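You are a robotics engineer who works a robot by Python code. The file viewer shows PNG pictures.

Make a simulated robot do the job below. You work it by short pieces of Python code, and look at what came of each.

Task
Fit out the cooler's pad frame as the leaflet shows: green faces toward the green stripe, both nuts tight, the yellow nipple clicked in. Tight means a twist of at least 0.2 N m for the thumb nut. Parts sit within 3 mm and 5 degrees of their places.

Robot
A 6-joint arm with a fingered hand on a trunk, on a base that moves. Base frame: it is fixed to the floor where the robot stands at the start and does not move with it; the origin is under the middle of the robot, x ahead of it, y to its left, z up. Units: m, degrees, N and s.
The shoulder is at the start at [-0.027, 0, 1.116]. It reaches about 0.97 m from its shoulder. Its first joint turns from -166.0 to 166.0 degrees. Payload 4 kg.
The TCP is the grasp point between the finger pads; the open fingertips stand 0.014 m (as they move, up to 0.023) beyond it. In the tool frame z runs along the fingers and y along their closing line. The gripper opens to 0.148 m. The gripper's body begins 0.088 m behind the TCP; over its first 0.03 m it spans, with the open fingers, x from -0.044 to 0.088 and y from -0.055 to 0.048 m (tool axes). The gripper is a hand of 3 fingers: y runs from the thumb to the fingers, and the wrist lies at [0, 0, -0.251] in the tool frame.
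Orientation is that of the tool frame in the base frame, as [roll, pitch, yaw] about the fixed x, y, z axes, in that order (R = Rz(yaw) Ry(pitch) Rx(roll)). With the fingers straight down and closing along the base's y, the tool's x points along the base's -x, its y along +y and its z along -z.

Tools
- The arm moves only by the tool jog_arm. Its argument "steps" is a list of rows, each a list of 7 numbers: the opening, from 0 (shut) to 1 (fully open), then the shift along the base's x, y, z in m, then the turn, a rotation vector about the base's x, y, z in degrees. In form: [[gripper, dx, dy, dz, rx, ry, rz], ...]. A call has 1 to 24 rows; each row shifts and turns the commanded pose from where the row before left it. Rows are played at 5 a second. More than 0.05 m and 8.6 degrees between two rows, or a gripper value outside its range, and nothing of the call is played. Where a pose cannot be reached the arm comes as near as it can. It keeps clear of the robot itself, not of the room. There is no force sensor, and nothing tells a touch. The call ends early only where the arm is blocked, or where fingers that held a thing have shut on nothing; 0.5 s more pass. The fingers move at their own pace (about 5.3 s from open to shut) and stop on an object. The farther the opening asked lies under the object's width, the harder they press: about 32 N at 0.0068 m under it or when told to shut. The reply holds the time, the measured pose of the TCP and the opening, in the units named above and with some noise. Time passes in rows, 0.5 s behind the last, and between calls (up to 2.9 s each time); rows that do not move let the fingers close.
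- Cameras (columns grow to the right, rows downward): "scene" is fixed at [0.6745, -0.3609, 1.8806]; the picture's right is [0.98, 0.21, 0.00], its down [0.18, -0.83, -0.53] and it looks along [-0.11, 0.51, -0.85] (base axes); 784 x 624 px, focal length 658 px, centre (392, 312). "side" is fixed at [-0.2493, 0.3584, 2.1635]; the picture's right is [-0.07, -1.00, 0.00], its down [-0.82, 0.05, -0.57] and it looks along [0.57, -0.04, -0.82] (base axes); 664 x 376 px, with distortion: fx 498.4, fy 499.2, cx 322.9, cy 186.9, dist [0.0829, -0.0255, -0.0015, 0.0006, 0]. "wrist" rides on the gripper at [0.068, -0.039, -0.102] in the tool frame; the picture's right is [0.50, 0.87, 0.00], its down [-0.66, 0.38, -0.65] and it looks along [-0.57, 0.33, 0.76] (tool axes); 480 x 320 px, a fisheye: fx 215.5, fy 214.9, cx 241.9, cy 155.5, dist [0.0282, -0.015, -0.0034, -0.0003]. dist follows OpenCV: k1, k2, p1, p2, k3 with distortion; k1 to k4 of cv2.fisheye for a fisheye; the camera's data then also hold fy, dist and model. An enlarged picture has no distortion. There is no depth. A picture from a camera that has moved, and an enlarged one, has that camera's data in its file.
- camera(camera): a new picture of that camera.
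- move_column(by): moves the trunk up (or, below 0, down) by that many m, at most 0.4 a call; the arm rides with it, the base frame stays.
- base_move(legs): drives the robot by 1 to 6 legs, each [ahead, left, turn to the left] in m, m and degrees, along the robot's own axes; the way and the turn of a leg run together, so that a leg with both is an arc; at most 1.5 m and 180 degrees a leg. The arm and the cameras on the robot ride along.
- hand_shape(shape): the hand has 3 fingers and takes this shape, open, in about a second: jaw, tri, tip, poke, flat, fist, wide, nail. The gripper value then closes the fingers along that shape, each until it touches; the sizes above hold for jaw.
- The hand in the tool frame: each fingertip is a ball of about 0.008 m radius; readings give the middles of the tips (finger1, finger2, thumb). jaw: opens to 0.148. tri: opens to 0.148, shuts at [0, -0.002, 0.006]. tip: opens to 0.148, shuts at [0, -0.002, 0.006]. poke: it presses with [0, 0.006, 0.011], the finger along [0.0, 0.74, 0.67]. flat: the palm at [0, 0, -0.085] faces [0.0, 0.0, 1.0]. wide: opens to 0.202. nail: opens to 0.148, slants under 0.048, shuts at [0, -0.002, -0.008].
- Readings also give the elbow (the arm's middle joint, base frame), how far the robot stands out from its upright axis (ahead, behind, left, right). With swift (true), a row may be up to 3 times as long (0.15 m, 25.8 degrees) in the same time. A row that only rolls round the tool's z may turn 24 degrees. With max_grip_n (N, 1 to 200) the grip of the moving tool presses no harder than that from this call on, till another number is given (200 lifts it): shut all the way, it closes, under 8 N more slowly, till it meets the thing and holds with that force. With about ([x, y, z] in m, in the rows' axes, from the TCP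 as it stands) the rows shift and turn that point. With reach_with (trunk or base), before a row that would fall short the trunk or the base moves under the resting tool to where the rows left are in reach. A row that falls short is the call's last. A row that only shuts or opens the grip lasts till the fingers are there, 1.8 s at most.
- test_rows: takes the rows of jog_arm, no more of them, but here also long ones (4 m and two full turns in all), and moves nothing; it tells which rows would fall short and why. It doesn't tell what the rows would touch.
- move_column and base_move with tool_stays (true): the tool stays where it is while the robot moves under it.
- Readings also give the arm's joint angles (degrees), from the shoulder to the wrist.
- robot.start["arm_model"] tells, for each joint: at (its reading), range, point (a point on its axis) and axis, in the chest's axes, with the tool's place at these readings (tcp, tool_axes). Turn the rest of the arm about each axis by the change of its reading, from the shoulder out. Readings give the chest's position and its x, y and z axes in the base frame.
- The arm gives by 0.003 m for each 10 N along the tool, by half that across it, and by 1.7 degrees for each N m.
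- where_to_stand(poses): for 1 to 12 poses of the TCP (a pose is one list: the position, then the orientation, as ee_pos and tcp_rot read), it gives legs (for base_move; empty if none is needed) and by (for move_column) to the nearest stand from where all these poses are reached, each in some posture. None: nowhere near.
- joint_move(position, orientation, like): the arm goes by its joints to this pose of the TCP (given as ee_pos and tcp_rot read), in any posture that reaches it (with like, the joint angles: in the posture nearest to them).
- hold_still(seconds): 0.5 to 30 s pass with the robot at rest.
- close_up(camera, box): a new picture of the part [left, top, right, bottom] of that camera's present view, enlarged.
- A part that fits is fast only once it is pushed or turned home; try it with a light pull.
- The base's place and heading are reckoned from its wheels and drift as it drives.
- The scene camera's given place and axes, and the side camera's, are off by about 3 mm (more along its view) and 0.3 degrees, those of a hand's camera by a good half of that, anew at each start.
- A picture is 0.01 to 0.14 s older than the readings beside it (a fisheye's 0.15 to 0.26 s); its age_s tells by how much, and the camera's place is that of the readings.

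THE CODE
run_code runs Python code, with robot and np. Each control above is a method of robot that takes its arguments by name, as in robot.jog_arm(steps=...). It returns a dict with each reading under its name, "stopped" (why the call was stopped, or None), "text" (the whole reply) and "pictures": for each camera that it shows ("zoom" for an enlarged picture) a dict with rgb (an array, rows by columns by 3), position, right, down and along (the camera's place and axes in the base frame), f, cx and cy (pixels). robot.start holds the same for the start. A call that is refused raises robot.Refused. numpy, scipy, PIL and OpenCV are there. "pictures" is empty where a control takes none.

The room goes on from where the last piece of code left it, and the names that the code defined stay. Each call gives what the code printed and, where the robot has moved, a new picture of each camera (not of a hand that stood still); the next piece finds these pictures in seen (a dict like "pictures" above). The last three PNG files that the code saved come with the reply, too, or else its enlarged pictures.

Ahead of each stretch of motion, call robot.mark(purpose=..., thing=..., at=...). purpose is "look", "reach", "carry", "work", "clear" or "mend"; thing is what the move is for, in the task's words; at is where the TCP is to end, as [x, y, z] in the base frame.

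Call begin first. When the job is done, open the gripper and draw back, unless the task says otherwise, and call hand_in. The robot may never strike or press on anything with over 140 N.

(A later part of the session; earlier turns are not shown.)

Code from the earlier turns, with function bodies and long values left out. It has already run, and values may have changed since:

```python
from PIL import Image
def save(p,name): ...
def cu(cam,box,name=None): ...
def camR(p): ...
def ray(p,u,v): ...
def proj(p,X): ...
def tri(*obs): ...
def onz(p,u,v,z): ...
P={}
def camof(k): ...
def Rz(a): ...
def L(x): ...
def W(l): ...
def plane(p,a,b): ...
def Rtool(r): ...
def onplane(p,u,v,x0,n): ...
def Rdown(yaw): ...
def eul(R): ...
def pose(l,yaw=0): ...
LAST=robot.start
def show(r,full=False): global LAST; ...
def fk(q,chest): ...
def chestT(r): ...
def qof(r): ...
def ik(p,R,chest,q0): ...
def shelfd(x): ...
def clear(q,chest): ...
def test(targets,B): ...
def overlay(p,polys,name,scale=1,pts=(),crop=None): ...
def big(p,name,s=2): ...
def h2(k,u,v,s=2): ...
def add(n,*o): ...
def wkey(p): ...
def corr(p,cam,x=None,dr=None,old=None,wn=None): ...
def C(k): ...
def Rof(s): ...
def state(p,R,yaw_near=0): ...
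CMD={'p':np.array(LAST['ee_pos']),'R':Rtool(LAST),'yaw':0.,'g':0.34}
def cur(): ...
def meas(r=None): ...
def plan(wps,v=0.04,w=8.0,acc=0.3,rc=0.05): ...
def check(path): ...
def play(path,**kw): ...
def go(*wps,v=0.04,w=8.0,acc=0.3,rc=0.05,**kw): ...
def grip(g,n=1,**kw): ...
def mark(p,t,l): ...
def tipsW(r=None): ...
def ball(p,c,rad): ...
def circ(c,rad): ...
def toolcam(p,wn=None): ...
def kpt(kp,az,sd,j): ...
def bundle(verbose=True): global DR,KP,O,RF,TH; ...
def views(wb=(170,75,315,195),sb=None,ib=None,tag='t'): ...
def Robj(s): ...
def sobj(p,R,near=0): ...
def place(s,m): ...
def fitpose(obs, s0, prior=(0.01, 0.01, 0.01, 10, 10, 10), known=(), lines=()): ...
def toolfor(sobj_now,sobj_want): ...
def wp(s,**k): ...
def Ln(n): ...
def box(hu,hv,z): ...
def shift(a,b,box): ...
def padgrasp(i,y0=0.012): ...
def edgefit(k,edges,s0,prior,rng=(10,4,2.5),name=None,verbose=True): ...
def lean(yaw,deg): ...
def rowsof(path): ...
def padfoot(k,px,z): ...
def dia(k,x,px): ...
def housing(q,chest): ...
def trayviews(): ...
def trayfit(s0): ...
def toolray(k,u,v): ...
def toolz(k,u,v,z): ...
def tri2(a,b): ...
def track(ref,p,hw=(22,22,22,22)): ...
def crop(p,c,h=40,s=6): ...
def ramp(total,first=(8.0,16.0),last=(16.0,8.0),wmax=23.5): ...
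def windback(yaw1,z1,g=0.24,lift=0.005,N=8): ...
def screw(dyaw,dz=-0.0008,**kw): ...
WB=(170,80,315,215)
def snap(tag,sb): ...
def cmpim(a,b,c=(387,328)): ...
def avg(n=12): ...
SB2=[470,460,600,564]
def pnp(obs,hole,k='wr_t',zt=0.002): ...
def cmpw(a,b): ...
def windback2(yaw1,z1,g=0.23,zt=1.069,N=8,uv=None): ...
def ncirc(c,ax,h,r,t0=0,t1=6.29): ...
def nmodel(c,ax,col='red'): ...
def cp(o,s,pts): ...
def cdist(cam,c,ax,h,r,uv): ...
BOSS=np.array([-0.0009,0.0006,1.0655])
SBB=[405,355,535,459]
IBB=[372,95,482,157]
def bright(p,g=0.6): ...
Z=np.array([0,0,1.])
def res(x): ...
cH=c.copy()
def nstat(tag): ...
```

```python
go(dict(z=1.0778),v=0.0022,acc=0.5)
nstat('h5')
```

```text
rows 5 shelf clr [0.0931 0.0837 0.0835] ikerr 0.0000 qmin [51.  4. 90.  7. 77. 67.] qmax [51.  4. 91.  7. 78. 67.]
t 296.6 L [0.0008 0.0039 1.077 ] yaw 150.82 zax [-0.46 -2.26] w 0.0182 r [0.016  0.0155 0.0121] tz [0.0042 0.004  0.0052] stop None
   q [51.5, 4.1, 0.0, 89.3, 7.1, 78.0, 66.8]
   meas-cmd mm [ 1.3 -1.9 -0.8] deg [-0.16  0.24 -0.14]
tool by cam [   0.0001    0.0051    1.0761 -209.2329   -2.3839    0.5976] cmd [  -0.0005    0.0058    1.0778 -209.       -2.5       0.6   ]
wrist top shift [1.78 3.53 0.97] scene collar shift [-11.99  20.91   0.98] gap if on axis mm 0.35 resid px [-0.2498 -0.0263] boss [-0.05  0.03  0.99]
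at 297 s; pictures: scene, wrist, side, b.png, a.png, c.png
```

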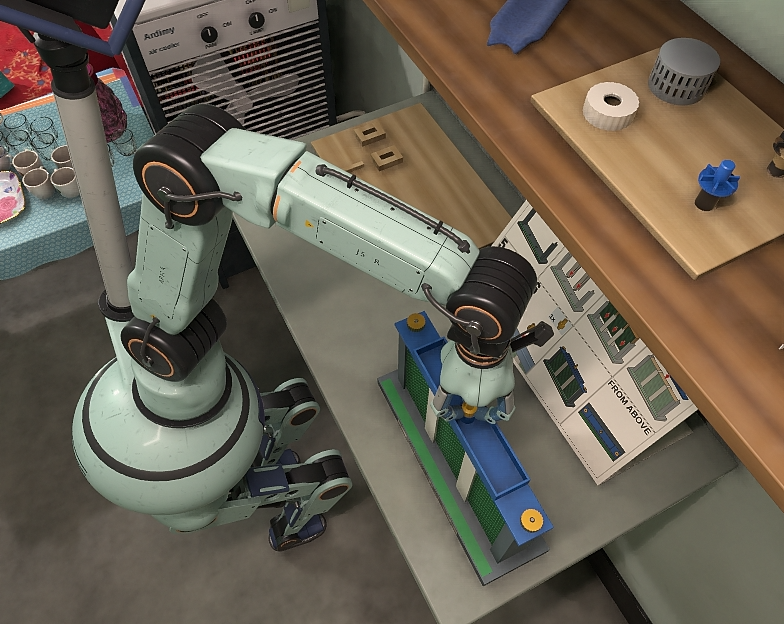

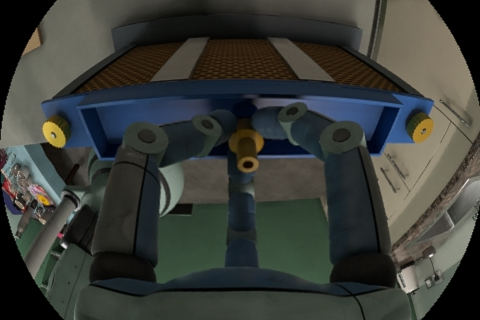

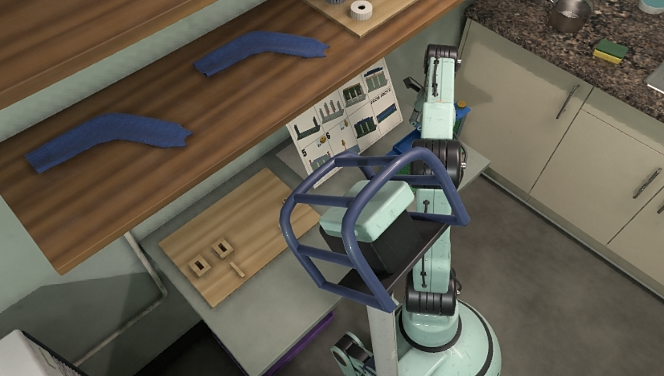

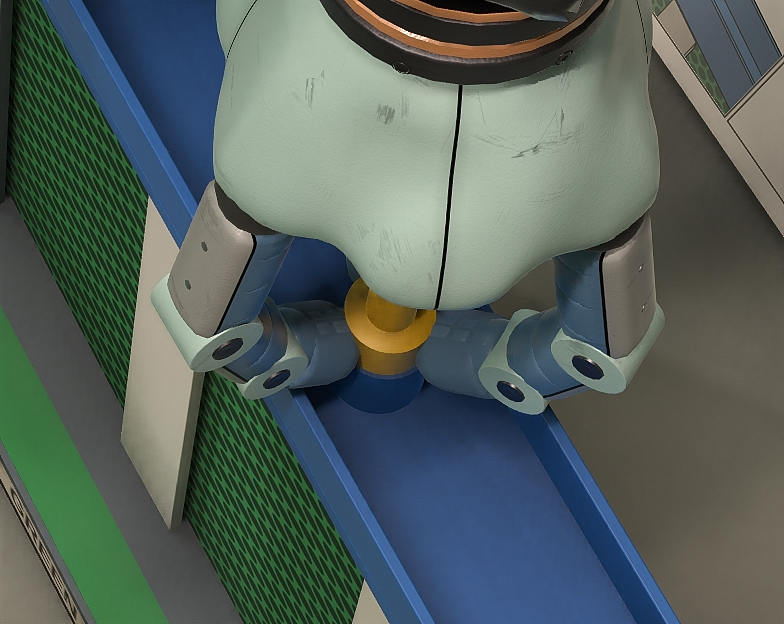

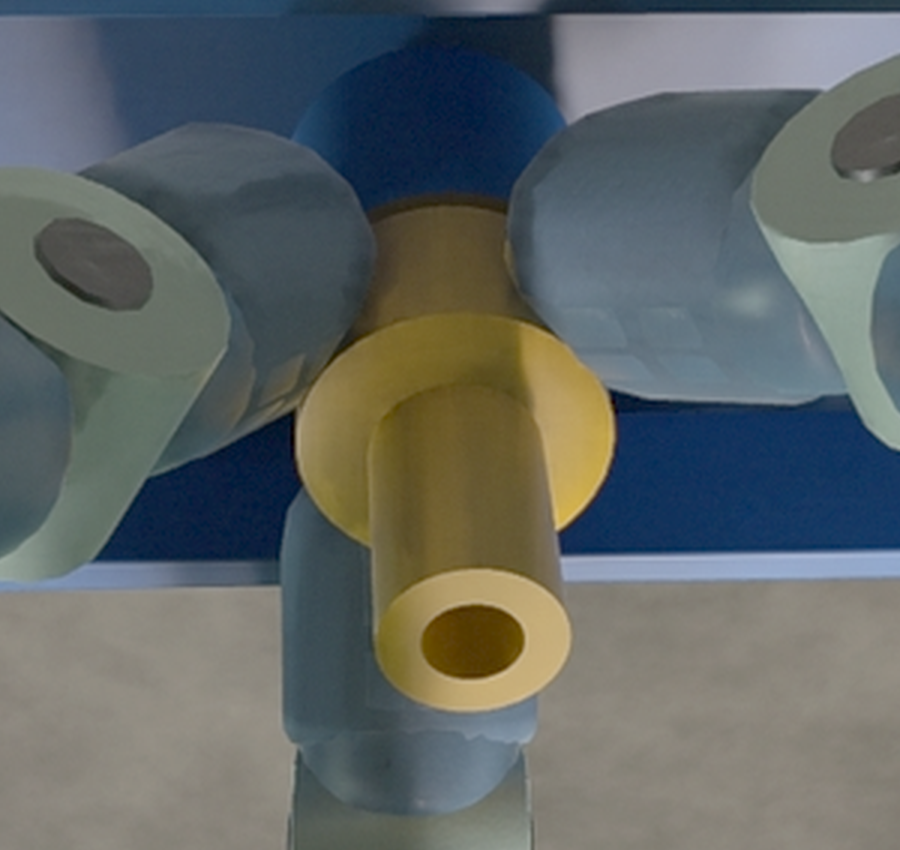

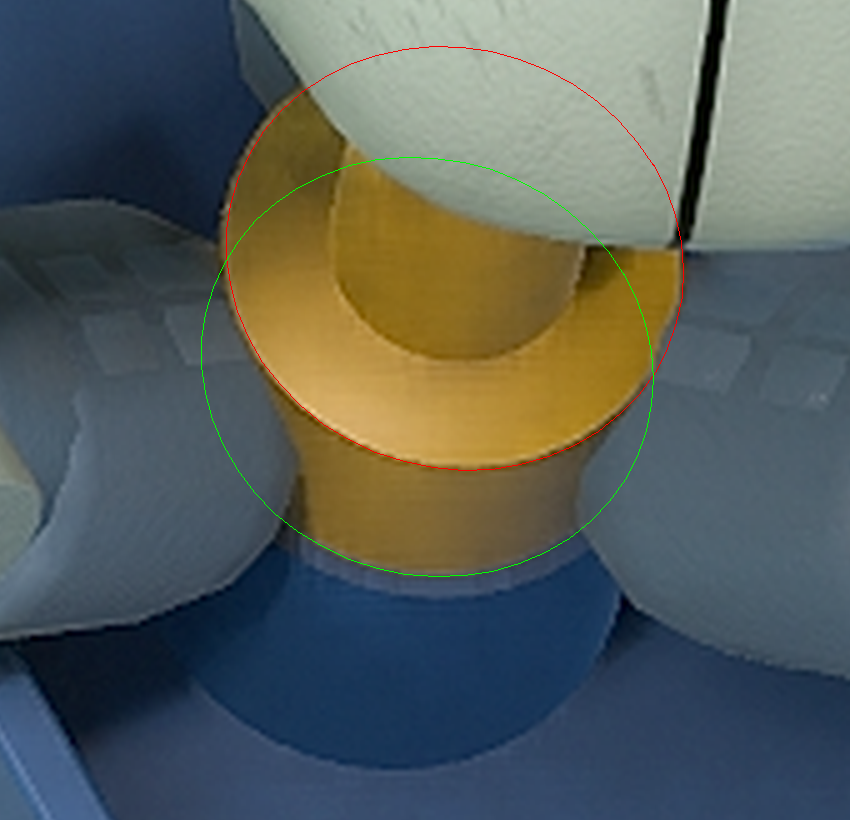

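```python
mark('clear','yellow nipple',[-0.14,0.04,1.16])
CMDg=CMD['g']
CMD['g']=0.24
path=plan([dict(d=[-0.002,0,0.03],g=0.3),dict(l=[-0.14,0.04,1.16],a=0,b=0,g=0.7)],v=0.028,acc=0.25,rc=0.014)
CMD['g']=CMDg
m,em,qs=check(path);hs=min(housing(q,chestT(LAST)) for q in qs);print(hs);print(np.round(path,3))
assert hs>0.012
path=[np.append(cur(),0.24)]+list(path)
t=robot.test_rows(steps=rowsof(path))['text'];print(t[:100]);assert t.startswith('every row')
play(path)
P['sc_f1']=cu('scene',[330,290,640,600],'a.png')
P['si_f1']=cu('side',[350,85,510,190]);big(P['si_f1'],'b.png')
P['sc_f2']=cu('scene',SBB,'c.png');P['si_f2']=cu('side',IBB)
```

```text
rows 10 shelf clr [0.0879 0.0761 0.0759] ikerr 0.0000 qmin [ 52. -10.  87.   7.  79.  48.] qmax [72.  3. 96. 11. 91. 67.]
0.022748416332790816
[[  -0.001    0.006    1.084 -209.      -2.5      0.6      0.253]
 [  -0.002    0.006    1.097 -209.      -2.497    0.599    0.278]
 [  -0.013    0.008    1.111 -209.      -2.315    0.556    0.329]
 [  -0.036    0.014    1.12  -209.      -1.895    0.455    0.397]
 [  -0.059    0.02     1.129 -209.      -1.474    0.354    0.464]
 [  -0.082    0.026    1.138 -209.      -1.053    0.253    0.532]
 [  -0.105    0.031    1.147 -209.      -0.632    0.152    0.599]
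 [  -0.123    0.036    1.153 -209.      -0.316    0.076    0.649]
 [  -0.134    0.039    1.158 -209.      -0.105    0.025    0.683]
 [  -0.14     0.04     1.16  -209.       0.       0.       0.7  ]]
every row is in reach
fingertips at the last pose, as now bent (base frame): [[0.583, -0.064, 1.157]
t 299.9 L [-0.1391  0.0383  1.1602] yaw 150.95 zax [-0.22  0.01] w 0.1012 r [0.0589 0.0599 0.0607] tz [0.0068 0.0059 0.0061] stop None
   q [71.4, -9.9, 0.0, 95.1, 10.7, 91.0, 48.0]
   meas-cmd mm [ 0.9 -1.7  0.2] deg [-0.05  0.01  0.22]
at 300 s; pictures: scene, wrist, side, a.png, b.png, c.png
```

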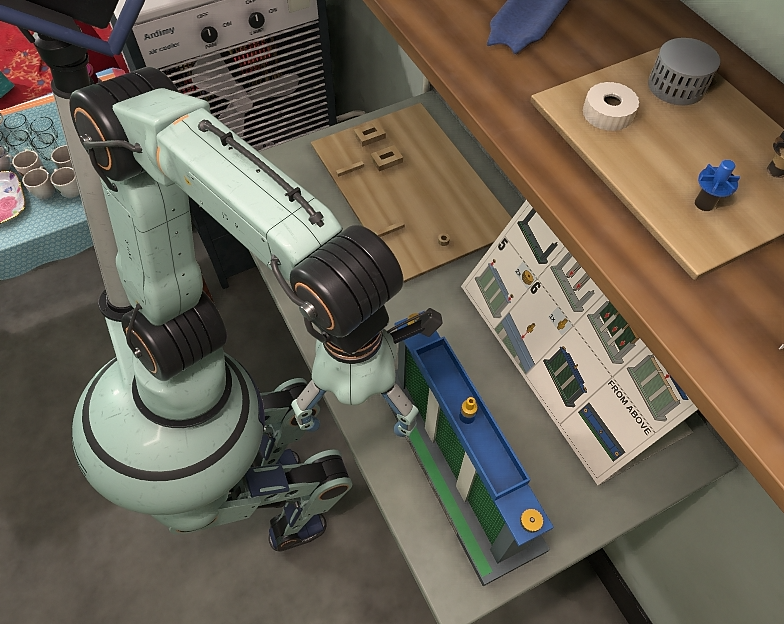

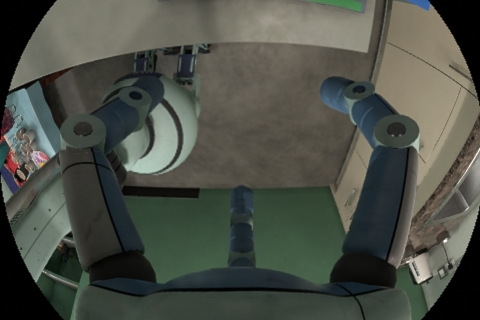

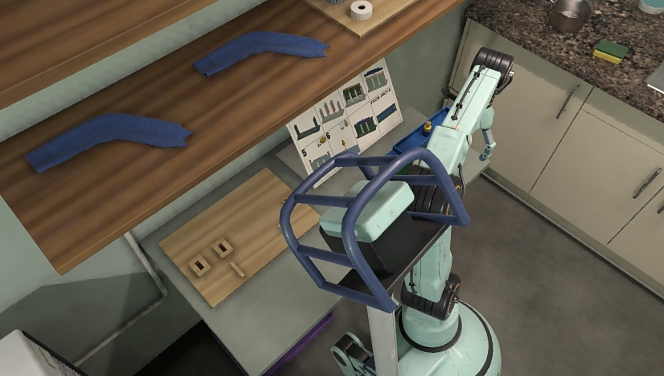

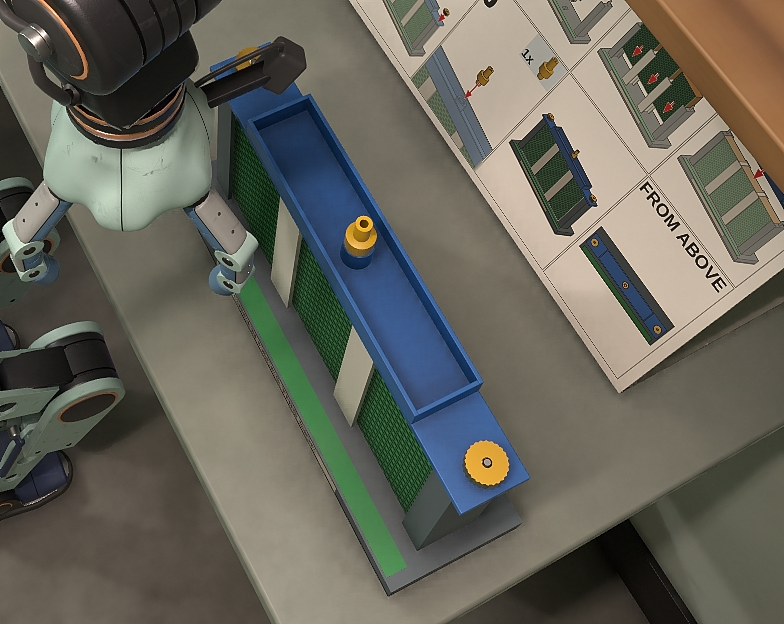

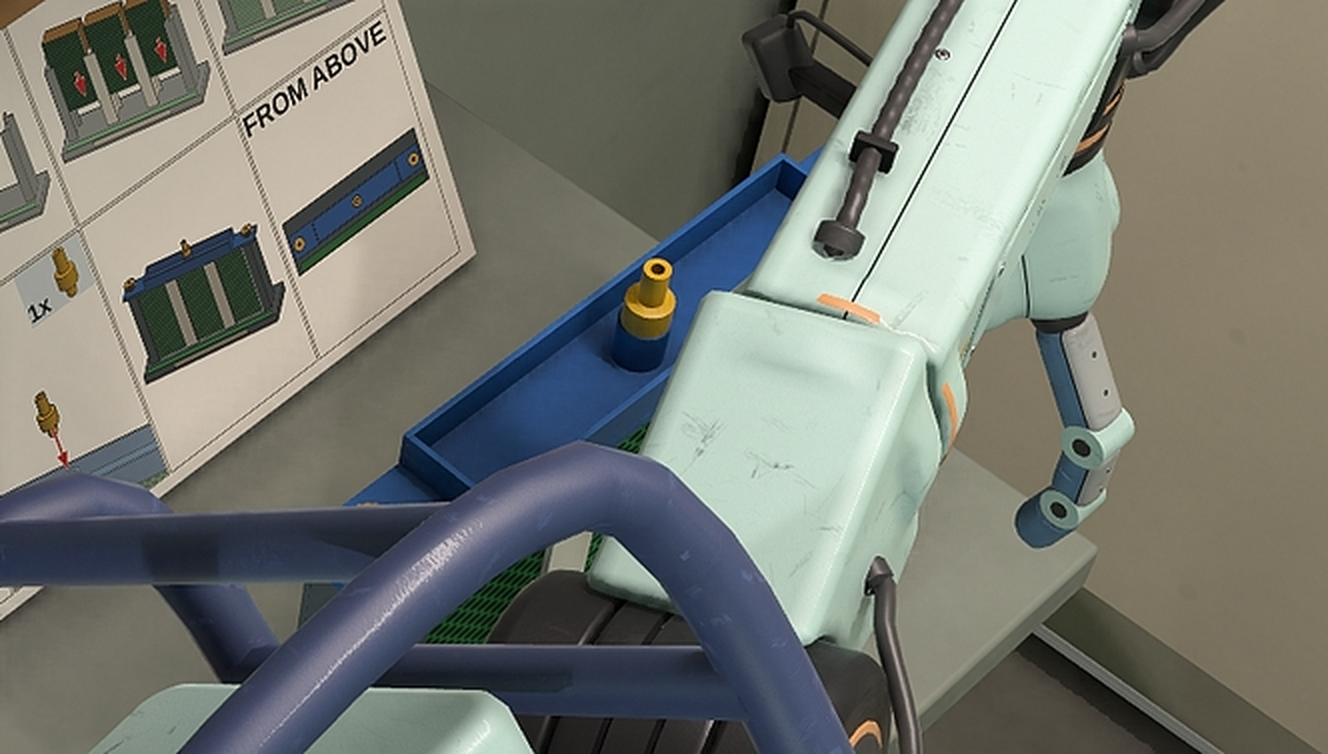

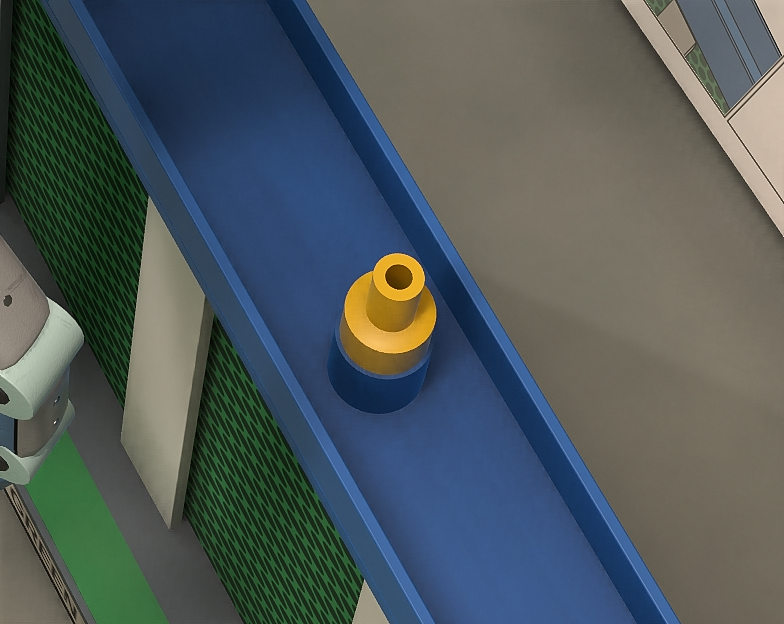

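```python
overlay(C('sc_f2'),nmodel(W(BOSS+[0,0,0.012]),Z)[:4],'t1.png',scale=4,crop=(1250,950,1850,1700))
overlay(C('si_f2'),nmodel(W(BOSS+[0,0,0.012]),Z)[:4],'t2.png',scale=6,crop=(1700,850,2300,1600))
Image.fromarray(np.hstack([np.array(Image.open('t1.png')),np.array(Image.open('t2.png'))])).save('a.png')
print('nipple top - boss',L(onz(C('sc_f2'),398.7,277,BOSS[2]+0.030))-BOSS)
p2=cu('scene',SB2);print('nut2',shift(P['sO2'],p2,(300,285,380,360)),shift(P['sO2'],p2,(380,360,450,440)))
for cam,nm in(('scene','b.png'),('side','c.png')):
    now=robot.camera(camera=cam)['pictures'][cam]['rgb'];st=robot.start['pictures'][cam]['rgb']
    Image.fromarray(np.hstack([st,now])).save(nm)
```

```text
nipple top - boss [-0.      0.0001  0.03  ]
nut2 [-0.03 -0.01  1.  ] [-0.01 -0.02  1.  ]
at 300 s; pictures: a.png, b.png, c.png
```

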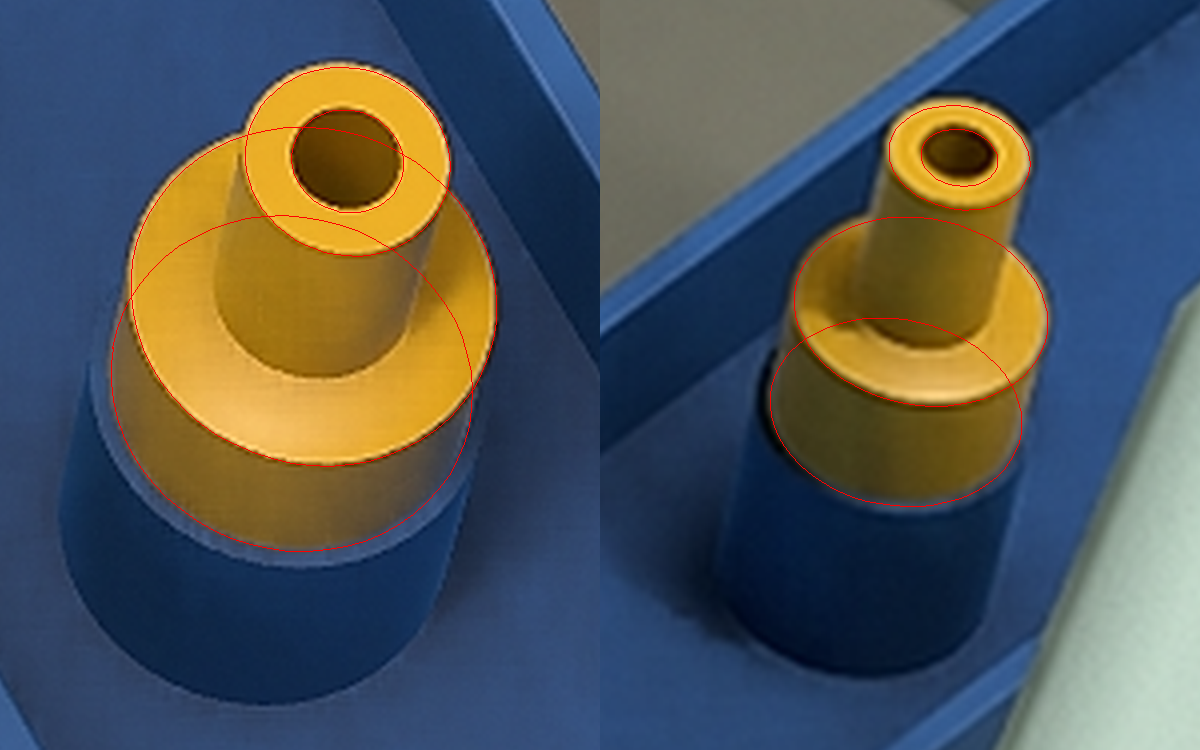

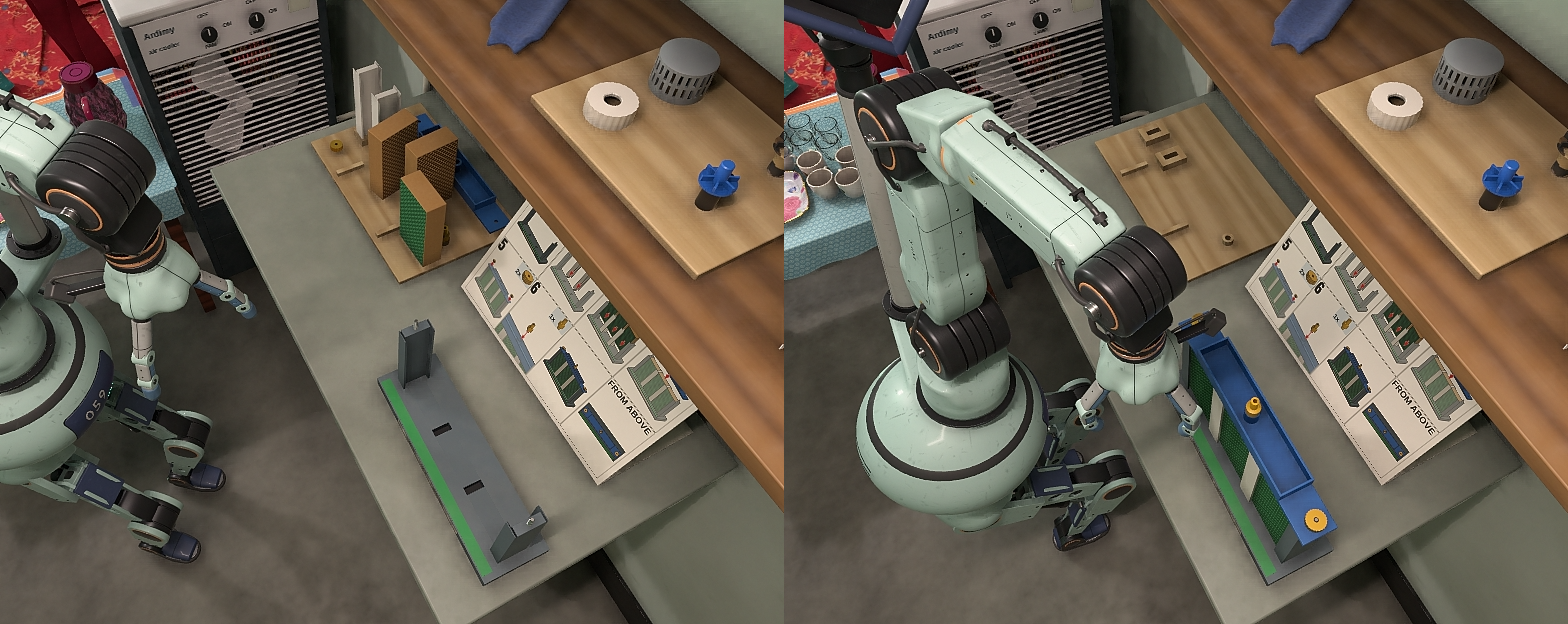

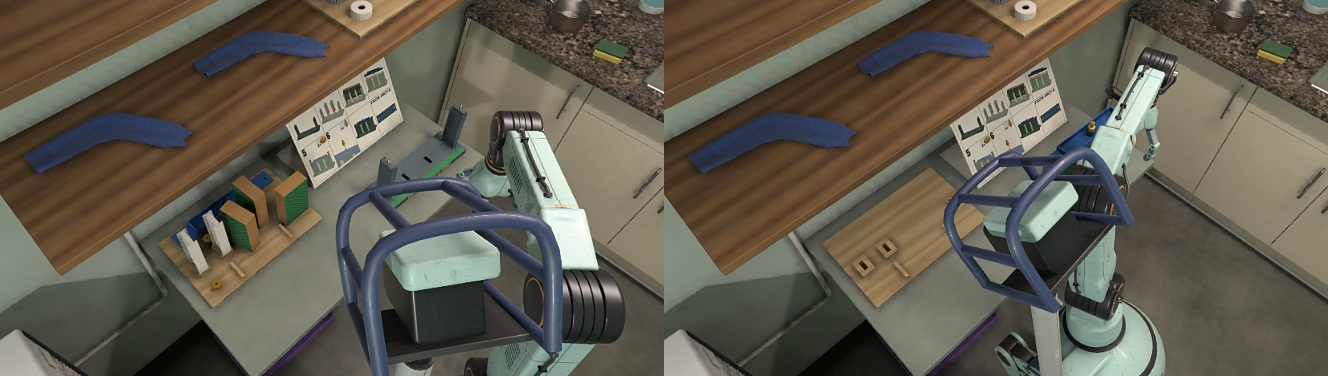

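Request:
hand_in()

```text
Handed in.
```

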